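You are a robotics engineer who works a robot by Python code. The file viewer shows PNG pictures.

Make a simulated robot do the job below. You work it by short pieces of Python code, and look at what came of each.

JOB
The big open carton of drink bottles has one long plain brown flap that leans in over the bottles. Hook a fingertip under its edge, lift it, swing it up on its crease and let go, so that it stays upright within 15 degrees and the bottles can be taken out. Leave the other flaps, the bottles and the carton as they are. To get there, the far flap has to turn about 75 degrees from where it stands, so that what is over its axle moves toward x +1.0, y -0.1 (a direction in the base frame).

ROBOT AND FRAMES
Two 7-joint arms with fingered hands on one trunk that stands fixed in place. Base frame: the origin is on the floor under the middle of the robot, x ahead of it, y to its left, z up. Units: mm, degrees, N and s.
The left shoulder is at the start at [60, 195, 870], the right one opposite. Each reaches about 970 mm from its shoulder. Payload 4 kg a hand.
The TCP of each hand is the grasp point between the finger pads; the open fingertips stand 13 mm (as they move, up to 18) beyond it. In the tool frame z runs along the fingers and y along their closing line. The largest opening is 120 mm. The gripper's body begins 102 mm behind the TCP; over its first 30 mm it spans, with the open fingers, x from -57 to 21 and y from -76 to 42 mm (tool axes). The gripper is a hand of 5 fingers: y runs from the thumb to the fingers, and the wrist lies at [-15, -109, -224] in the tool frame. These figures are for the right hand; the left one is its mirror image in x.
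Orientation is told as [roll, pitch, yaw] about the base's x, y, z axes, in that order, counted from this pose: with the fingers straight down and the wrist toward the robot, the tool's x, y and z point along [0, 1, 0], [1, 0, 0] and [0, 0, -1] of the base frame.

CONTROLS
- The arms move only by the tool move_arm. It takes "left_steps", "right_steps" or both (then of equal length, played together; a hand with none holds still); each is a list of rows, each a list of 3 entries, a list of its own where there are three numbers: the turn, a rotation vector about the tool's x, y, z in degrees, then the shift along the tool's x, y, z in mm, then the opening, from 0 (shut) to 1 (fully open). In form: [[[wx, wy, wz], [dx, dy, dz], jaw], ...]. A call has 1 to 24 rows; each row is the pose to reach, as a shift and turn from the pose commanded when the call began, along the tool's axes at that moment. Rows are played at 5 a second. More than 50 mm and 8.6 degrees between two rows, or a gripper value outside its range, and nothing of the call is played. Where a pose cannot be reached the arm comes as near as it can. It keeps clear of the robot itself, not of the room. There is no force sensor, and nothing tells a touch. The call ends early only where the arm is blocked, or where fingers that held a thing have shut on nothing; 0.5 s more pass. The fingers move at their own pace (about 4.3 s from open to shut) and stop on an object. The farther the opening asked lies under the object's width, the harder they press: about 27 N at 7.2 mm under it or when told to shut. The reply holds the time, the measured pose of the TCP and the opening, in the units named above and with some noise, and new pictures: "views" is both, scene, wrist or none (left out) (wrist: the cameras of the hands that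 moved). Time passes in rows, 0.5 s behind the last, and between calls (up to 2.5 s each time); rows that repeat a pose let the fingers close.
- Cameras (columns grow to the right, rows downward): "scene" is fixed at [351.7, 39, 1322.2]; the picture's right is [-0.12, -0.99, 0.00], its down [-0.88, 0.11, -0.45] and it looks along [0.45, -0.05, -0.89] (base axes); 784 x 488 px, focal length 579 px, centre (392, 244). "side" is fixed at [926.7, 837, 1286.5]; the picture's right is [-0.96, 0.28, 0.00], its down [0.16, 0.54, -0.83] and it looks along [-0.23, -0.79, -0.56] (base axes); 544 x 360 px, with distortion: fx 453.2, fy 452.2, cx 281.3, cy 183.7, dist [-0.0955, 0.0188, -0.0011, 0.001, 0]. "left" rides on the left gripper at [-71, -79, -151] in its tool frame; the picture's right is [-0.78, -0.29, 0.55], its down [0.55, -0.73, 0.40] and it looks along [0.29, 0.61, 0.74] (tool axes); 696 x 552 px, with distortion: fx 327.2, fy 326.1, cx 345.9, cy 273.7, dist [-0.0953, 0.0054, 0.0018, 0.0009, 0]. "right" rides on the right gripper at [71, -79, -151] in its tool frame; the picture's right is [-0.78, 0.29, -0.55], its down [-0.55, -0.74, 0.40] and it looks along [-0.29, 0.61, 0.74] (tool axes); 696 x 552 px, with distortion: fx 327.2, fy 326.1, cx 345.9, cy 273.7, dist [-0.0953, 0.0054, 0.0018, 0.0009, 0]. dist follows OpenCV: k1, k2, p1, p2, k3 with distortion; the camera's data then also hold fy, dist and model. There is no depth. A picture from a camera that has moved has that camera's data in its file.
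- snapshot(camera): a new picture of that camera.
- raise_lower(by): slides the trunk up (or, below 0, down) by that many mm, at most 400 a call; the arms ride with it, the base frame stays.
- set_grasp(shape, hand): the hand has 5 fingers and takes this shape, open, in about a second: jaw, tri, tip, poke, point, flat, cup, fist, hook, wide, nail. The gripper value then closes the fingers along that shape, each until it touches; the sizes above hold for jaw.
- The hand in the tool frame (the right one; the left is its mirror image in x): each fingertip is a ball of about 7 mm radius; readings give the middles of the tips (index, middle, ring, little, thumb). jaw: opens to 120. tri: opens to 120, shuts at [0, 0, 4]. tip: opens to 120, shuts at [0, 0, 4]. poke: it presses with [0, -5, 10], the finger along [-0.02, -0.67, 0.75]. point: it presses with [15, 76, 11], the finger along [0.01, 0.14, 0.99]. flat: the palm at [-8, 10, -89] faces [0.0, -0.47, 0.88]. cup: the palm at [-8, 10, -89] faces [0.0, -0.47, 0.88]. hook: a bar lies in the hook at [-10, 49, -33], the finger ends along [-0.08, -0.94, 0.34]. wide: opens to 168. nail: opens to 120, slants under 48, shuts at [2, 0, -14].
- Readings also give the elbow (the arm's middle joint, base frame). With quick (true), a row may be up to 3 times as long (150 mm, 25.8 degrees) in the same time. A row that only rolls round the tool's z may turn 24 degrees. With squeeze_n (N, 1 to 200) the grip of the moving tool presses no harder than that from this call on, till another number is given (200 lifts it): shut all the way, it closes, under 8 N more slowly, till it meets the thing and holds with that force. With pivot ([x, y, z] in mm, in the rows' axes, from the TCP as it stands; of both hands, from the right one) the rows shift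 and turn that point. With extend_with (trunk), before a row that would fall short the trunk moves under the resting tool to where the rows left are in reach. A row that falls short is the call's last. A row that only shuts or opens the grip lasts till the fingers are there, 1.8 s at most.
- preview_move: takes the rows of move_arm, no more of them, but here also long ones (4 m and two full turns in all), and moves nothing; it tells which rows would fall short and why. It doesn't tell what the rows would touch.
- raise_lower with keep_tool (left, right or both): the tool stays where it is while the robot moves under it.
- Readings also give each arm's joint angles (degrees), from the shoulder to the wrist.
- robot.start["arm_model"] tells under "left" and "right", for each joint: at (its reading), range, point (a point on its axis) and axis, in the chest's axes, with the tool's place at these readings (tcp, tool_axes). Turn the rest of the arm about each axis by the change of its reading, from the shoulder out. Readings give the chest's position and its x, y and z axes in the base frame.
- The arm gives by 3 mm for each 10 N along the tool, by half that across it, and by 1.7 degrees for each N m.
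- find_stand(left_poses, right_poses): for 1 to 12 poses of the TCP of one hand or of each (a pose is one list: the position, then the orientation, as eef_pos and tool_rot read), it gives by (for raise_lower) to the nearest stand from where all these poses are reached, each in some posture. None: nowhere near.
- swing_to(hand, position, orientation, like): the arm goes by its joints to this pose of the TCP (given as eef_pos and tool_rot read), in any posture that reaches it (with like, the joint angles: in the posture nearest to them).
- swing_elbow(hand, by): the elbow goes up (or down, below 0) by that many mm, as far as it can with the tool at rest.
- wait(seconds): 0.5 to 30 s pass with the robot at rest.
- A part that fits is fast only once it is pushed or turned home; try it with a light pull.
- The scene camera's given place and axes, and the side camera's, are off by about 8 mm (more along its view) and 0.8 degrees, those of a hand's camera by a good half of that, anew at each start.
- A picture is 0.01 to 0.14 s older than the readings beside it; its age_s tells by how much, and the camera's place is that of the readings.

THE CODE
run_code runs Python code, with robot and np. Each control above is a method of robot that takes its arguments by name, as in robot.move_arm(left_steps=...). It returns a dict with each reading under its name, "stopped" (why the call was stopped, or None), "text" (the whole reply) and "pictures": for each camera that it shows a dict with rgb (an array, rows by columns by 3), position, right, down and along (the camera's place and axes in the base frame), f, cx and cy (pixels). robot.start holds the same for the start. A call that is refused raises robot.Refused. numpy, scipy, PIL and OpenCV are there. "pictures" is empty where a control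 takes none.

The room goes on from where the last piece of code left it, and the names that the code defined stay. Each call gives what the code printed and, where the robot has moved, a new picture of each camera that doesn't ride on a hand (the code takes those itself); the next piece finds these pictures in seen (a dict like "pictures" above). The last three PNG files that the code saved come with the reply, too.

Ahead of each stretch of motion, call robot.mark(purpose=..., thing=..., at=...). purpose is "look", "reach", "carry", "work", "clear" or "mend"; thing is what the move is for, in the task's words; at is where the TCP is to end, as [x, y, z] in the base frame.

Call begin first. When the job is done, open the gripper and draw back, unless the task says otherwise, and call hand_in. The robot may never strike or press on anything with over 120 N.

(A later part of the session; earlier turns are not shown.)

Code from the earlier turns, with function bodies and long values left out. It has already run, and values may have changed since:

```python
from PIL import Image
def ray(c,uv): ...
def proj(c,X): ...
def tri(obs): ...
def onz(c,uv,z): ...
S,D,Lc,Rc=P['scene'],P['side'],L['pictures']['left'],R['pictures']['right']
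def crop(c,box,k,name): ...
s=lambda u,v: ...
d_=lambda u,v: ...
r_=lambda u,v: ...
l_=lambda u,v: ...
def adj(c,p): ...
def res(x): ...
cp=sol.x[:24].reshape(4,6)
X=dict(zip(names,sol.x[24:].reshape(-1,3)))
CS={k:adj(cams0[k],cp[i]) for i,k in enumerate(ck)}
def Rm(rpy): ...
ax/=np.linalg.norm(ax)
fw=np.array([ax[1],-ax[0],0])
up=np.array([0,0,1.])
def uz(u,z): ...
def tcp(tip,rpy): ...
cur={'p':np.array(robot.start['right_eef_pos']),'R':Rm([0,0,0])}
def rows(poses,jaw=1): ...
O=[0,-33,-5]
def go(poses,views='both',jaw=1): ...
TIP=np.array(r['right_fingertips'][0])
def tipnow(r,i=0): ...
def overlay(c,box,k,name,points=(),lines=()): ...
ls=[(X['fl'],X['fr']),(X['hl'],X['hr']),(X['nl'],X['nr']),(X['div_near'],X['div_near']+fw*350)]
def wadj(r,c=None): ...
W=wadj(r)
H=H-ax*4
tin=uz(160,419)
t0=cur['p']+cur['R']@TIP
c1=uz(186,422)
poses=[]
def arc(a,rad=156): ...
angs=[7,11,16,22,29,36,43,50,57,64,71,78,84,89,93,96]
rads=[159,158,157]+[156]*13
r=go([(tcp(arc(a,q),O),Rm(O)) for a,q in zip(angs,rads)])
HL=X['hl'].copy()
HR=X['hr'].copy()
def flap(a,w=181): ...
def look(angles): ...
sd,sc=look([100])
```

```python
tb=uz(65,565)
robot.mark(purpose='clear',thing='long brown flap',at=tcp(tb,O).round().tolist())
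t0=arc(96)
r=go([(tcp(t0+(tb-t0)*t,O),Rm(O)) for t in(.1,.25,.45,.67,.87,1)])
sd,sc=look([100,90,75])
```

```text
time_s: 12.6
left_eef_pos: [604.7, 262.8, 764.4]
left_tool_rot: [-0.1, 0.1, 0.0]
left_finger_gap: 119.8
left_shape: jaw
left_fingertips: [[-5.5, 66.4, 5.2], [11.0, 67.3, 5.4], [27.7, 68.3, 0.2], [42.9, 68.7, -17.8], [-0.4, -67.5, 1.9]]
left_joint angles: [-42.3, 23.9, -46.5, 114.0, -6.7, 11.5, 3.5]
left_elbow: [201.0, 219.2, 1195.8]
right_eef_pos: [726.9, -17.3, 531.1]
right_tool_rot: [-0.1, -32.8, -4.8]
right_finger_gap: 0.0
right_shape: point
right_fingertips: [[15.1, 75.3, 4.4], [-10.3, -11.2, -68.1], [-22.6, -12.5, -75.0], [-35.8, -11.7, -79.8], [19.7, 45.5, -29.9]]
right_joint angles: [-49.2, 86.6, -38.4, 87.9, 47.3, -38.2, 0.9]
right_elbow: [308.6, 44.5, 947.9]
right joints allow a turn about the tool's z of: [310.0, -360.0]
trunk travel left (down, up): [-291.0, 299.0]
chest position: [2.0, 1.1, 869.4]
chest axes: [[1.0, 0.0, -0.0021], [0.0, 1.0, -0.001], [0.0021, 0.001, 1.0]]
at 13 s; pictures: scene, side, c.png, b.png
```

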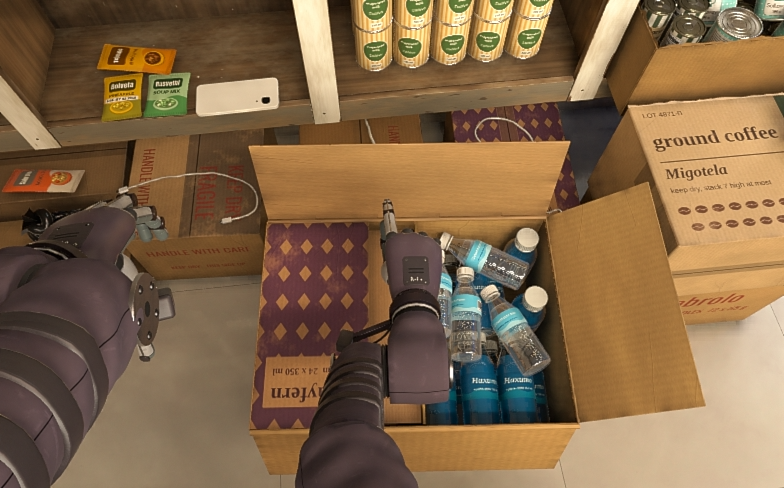

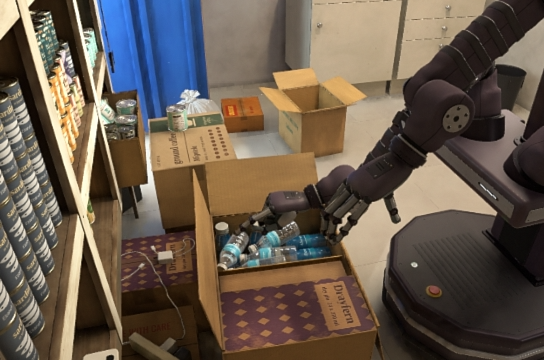

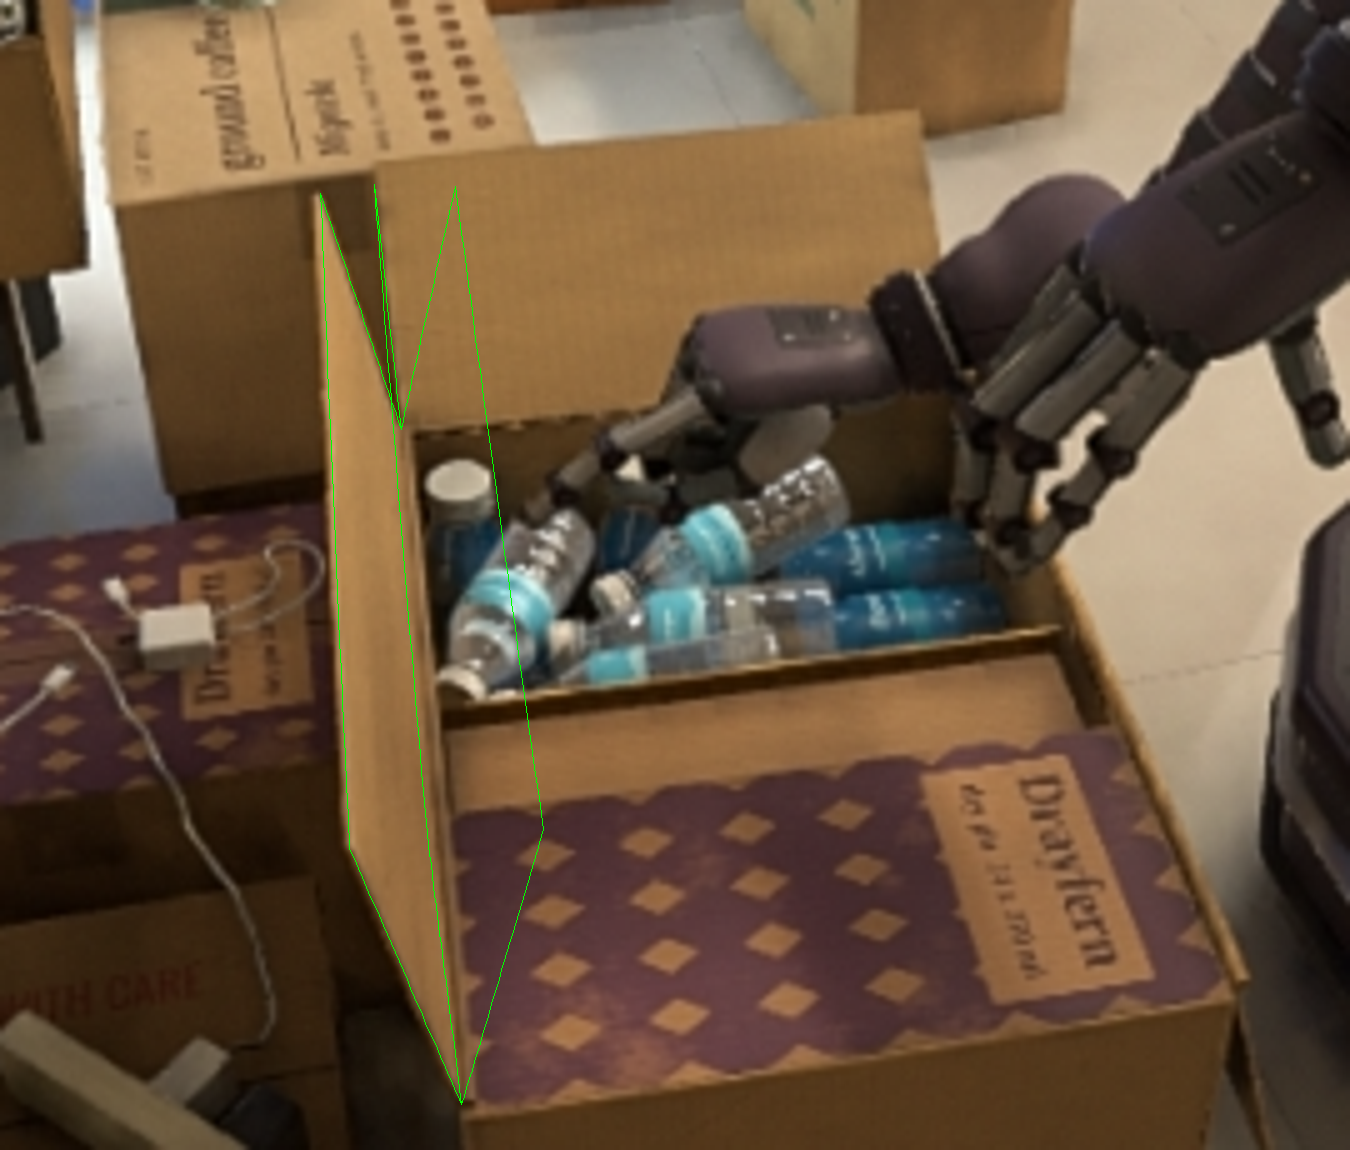

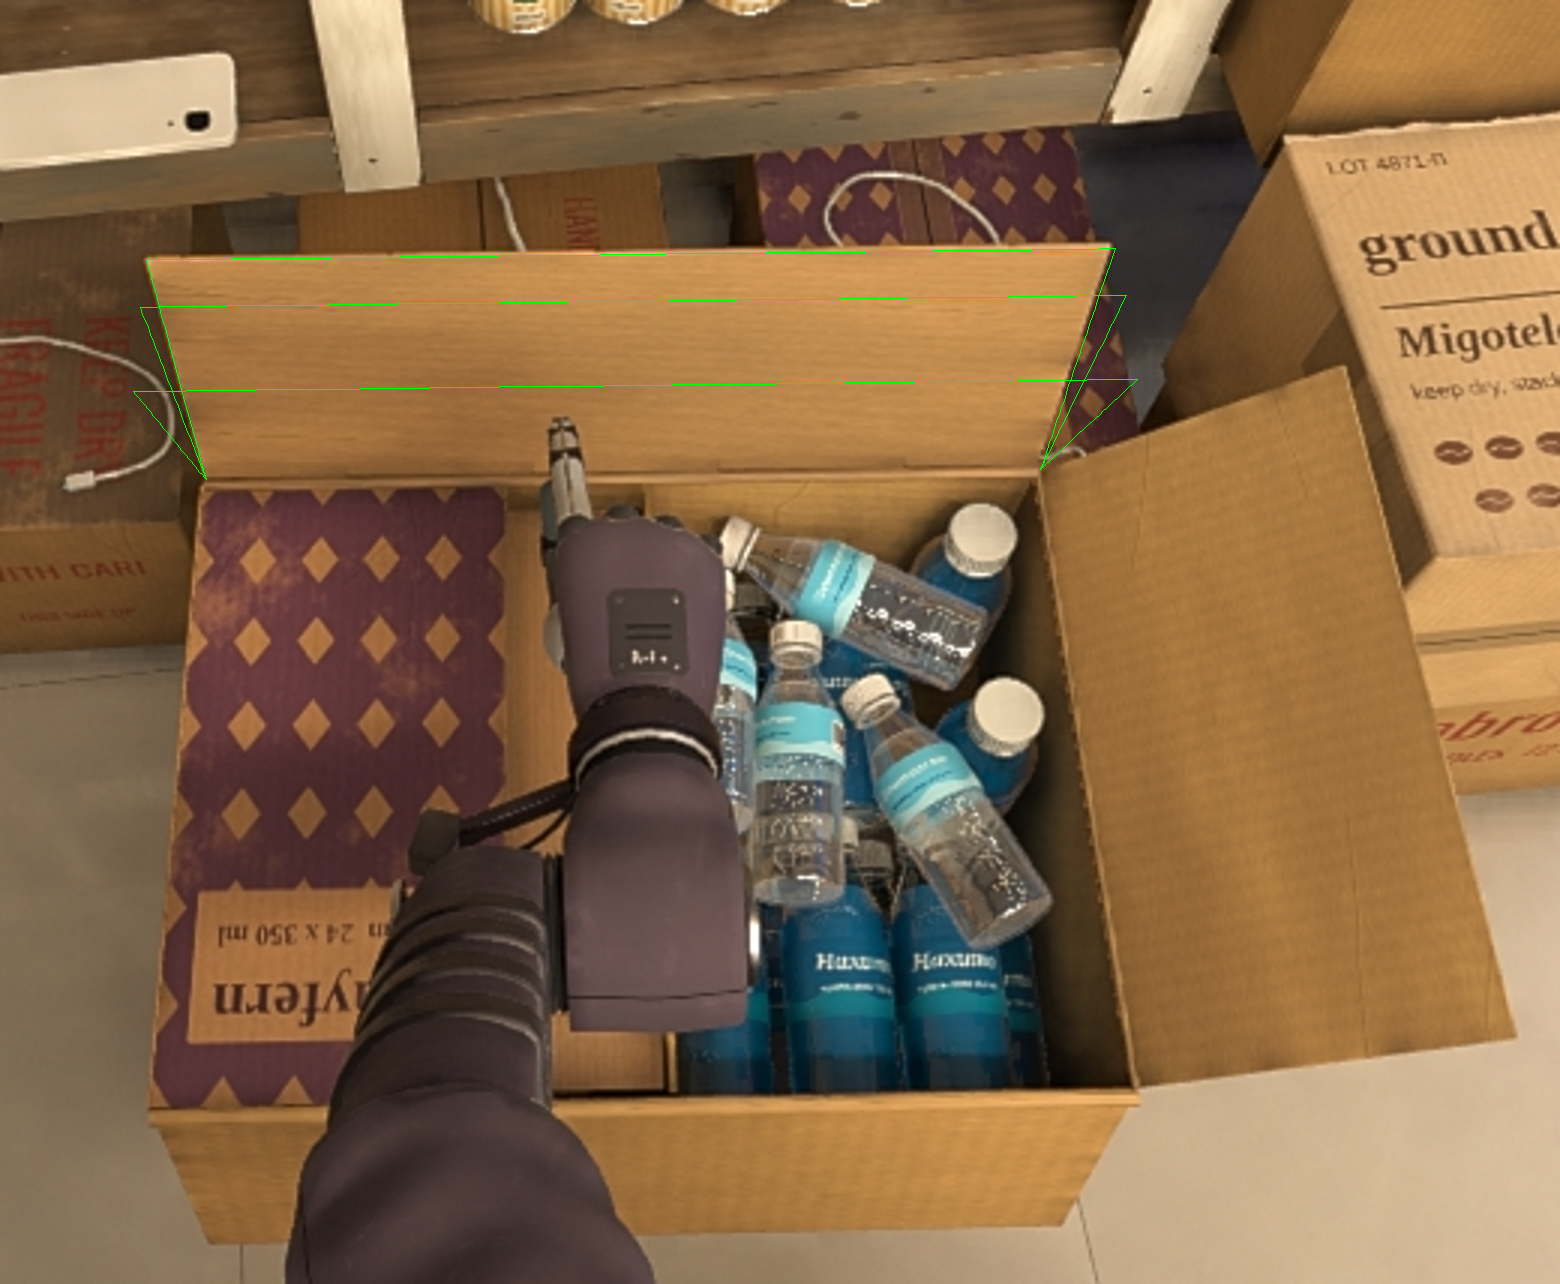

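```python
p1=np.array([625,-200,705.]);O1=np.array([0,-10,0.])
robot.mark(purpose='clear',thing='carton of drink bottles',at=p1.tolist())
g=robot.set_grasp(shape='jaw',hand='right')
p0=cur['p'].copy();N=9;poses=[]
for i in range(1,N+1):
    t=i/N;e=.35*t+.65*(3*t*t-2*t**3)
    poses.append((p0+(p1-p0)*e,Rm(np.array(O)*(1-e)+O1*e)))
r=go(poses)
sd,sc=look([105,90])
Image.fromarray(np.abs(sc['rgb'].astype(int)-S['rgb']).clip(0,85).astype(np.uint8)*3).resize((1568,976)).save('a.png')
```

```text
time_s: 15.9
left_eef_pos: [605.7, 262.3, 763.8]
left_tool_rot: [0.0, 0.1, 0.0]
left_finger_gap: 119.8
left_shape: jaw
left_fingertips: [[-5.5, 66.4, 5.2], [11.0, 67.3, 5.4], [27.7, 68.3, 0.2], [42.9, 68.7, -17.8], [-0.4, -67.5, 1.9]]
left_joint angles: [-42.2, 24.0, -46.5, 114.0, -6.7, 11.5, 3.5]
left_elbow: [201.0, 219.2, 1195.8]
right_eef_pos: [624.0, -201.2, 706.1]
right_tool_rot: [0.0, -9.8, -0.2]
right_finger_gap: 114.2
right_shape: jaw
right_fingertips: [[6.5, 67.5, 5.2], [-11.0, 67.1, 5.2], [-27.4, 67.3, 0.1], [-42.9, 68.8, -18.6], [0.4, -66.6, 1.1]]
right_joint angles: [-45.3, 35.7, -45.2, 119.8, 4.9, -11.3, 2.3]
right_elbow: [240.8, -154.6, 1170.8]
right joints allow a turn about the tool's z of: [190.0, -30.0]
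trunk travel left (down, up): [-291.0, 299.0]
chest position: [2.8, 0.6, 869.5]
chest axes: [[1.0, 0.0, -0.0019], [0.0, 1.0, -0.0002], [0.0019, 0.0002, 1.0]]
at 16 s; pictures: scene, side, c.png, b.png, a.png
```

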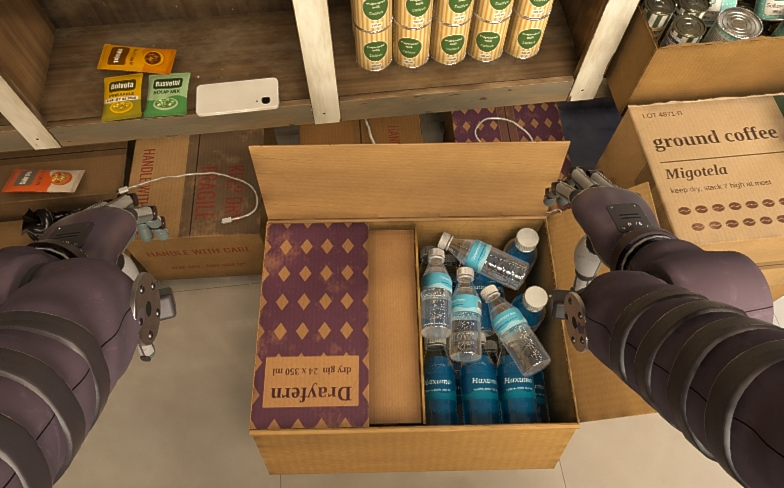

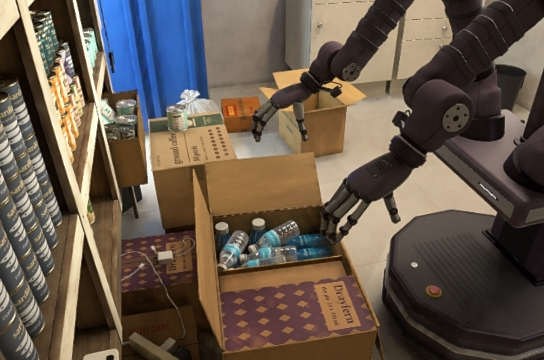

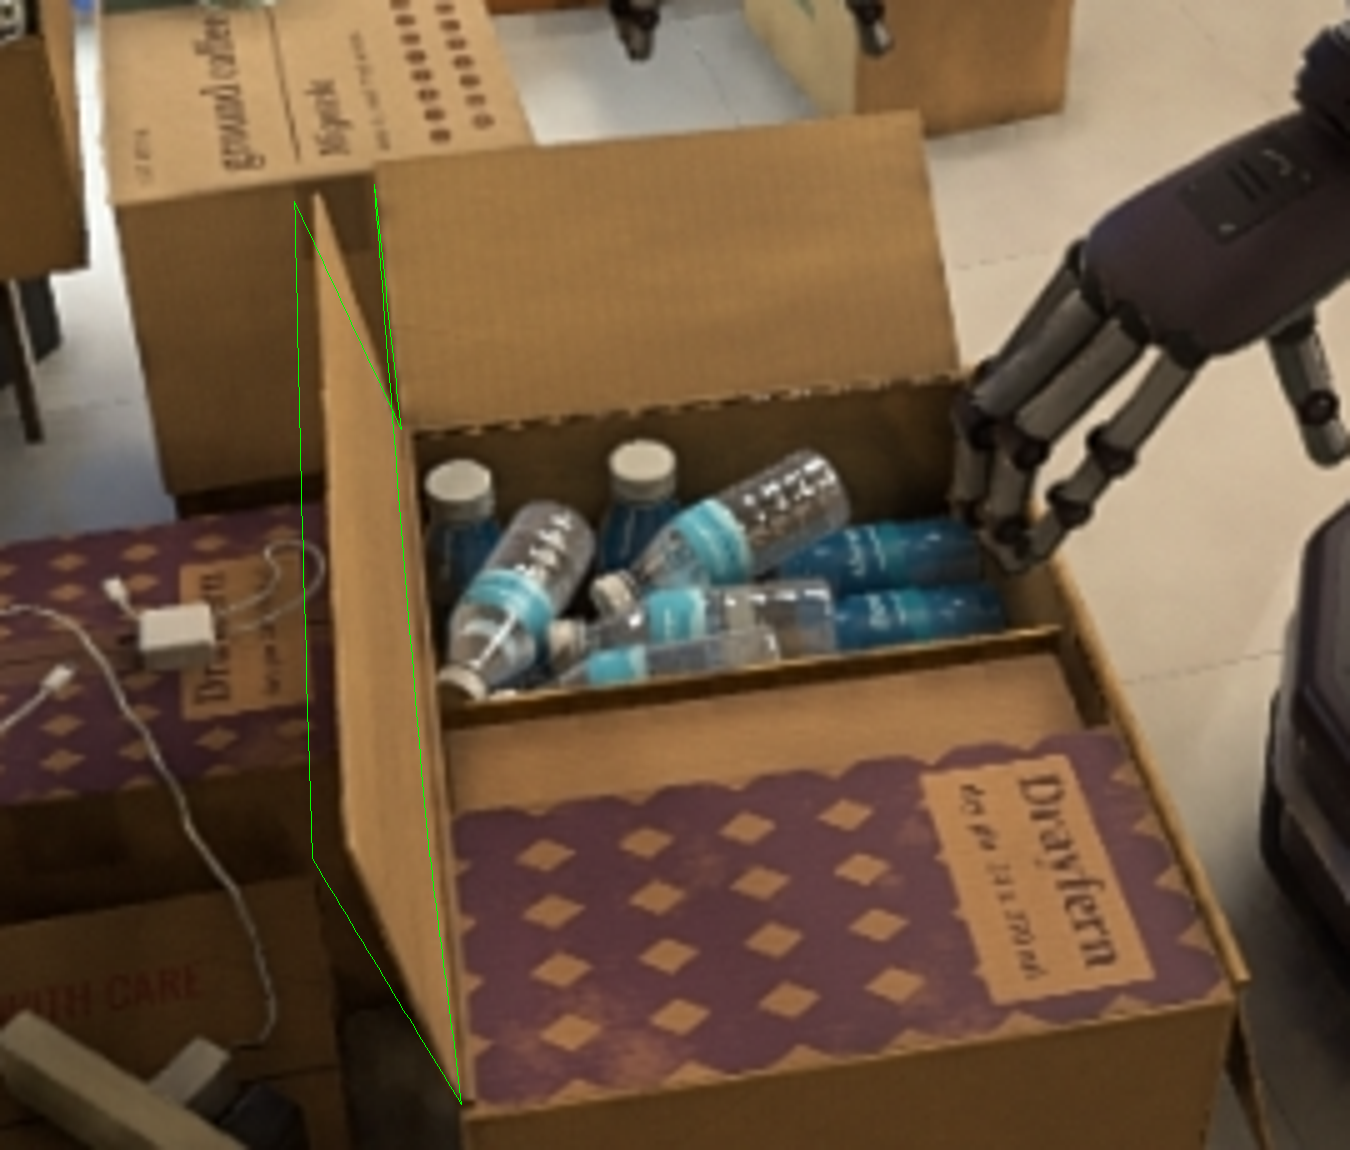

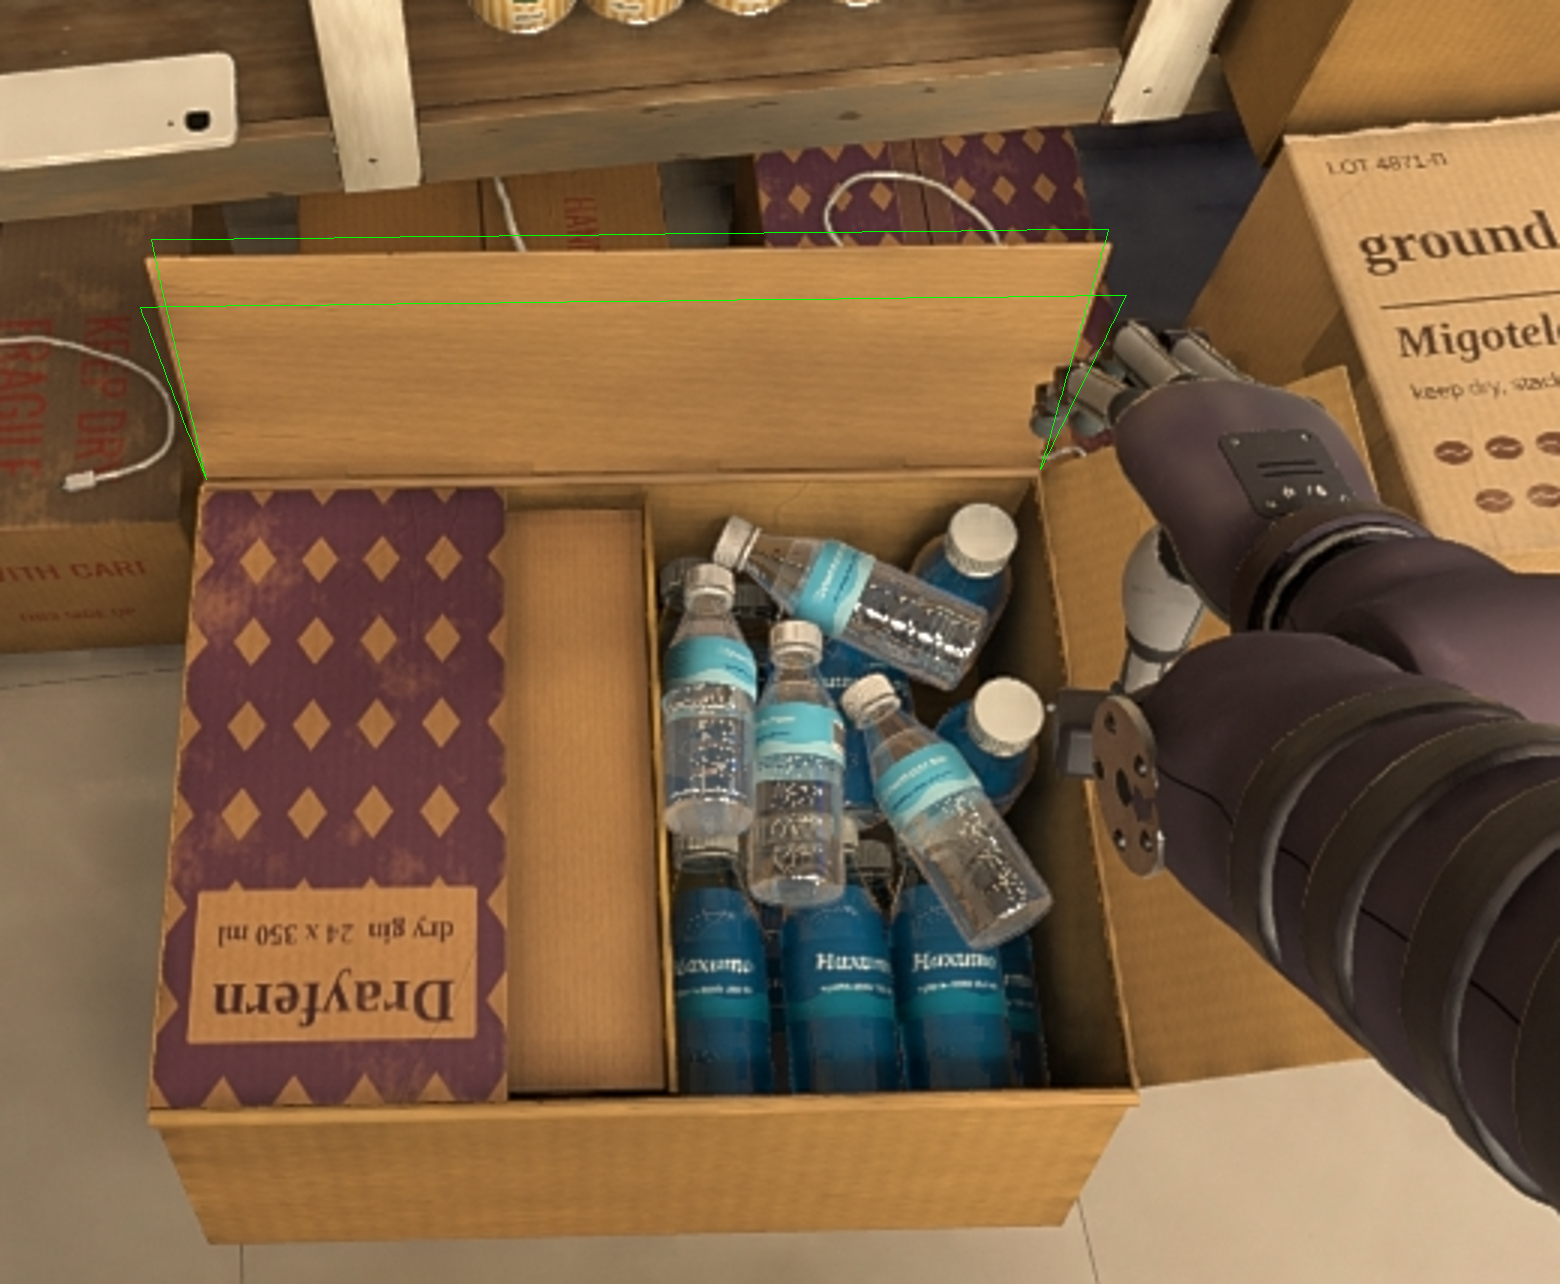

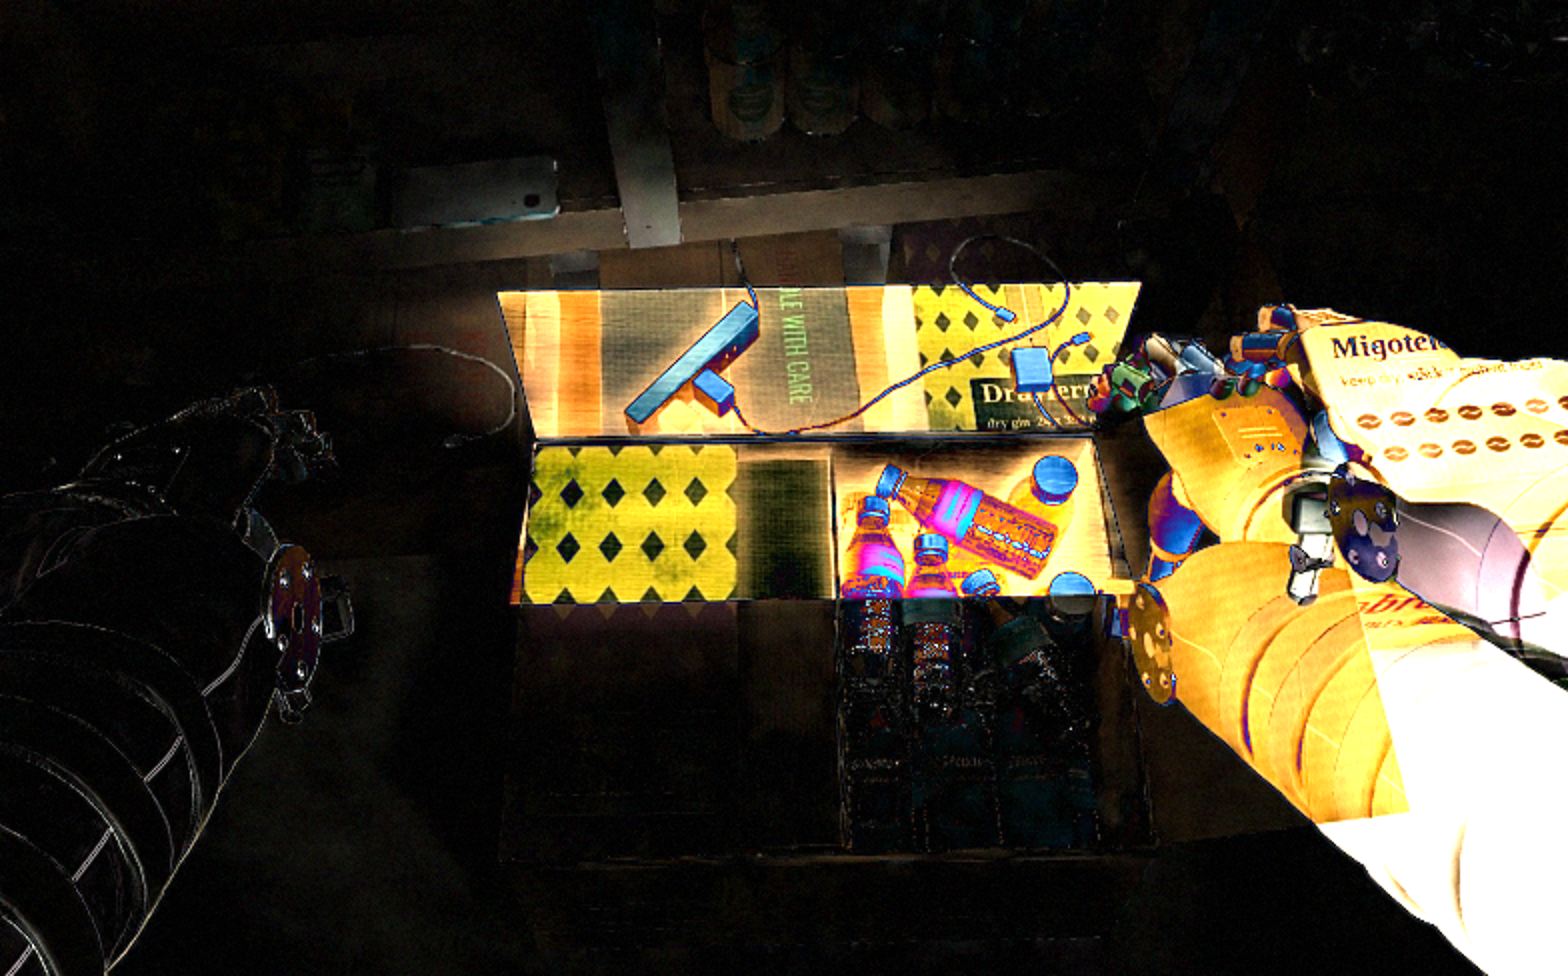

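Request:
hand_in()

```text
Handed in.
```

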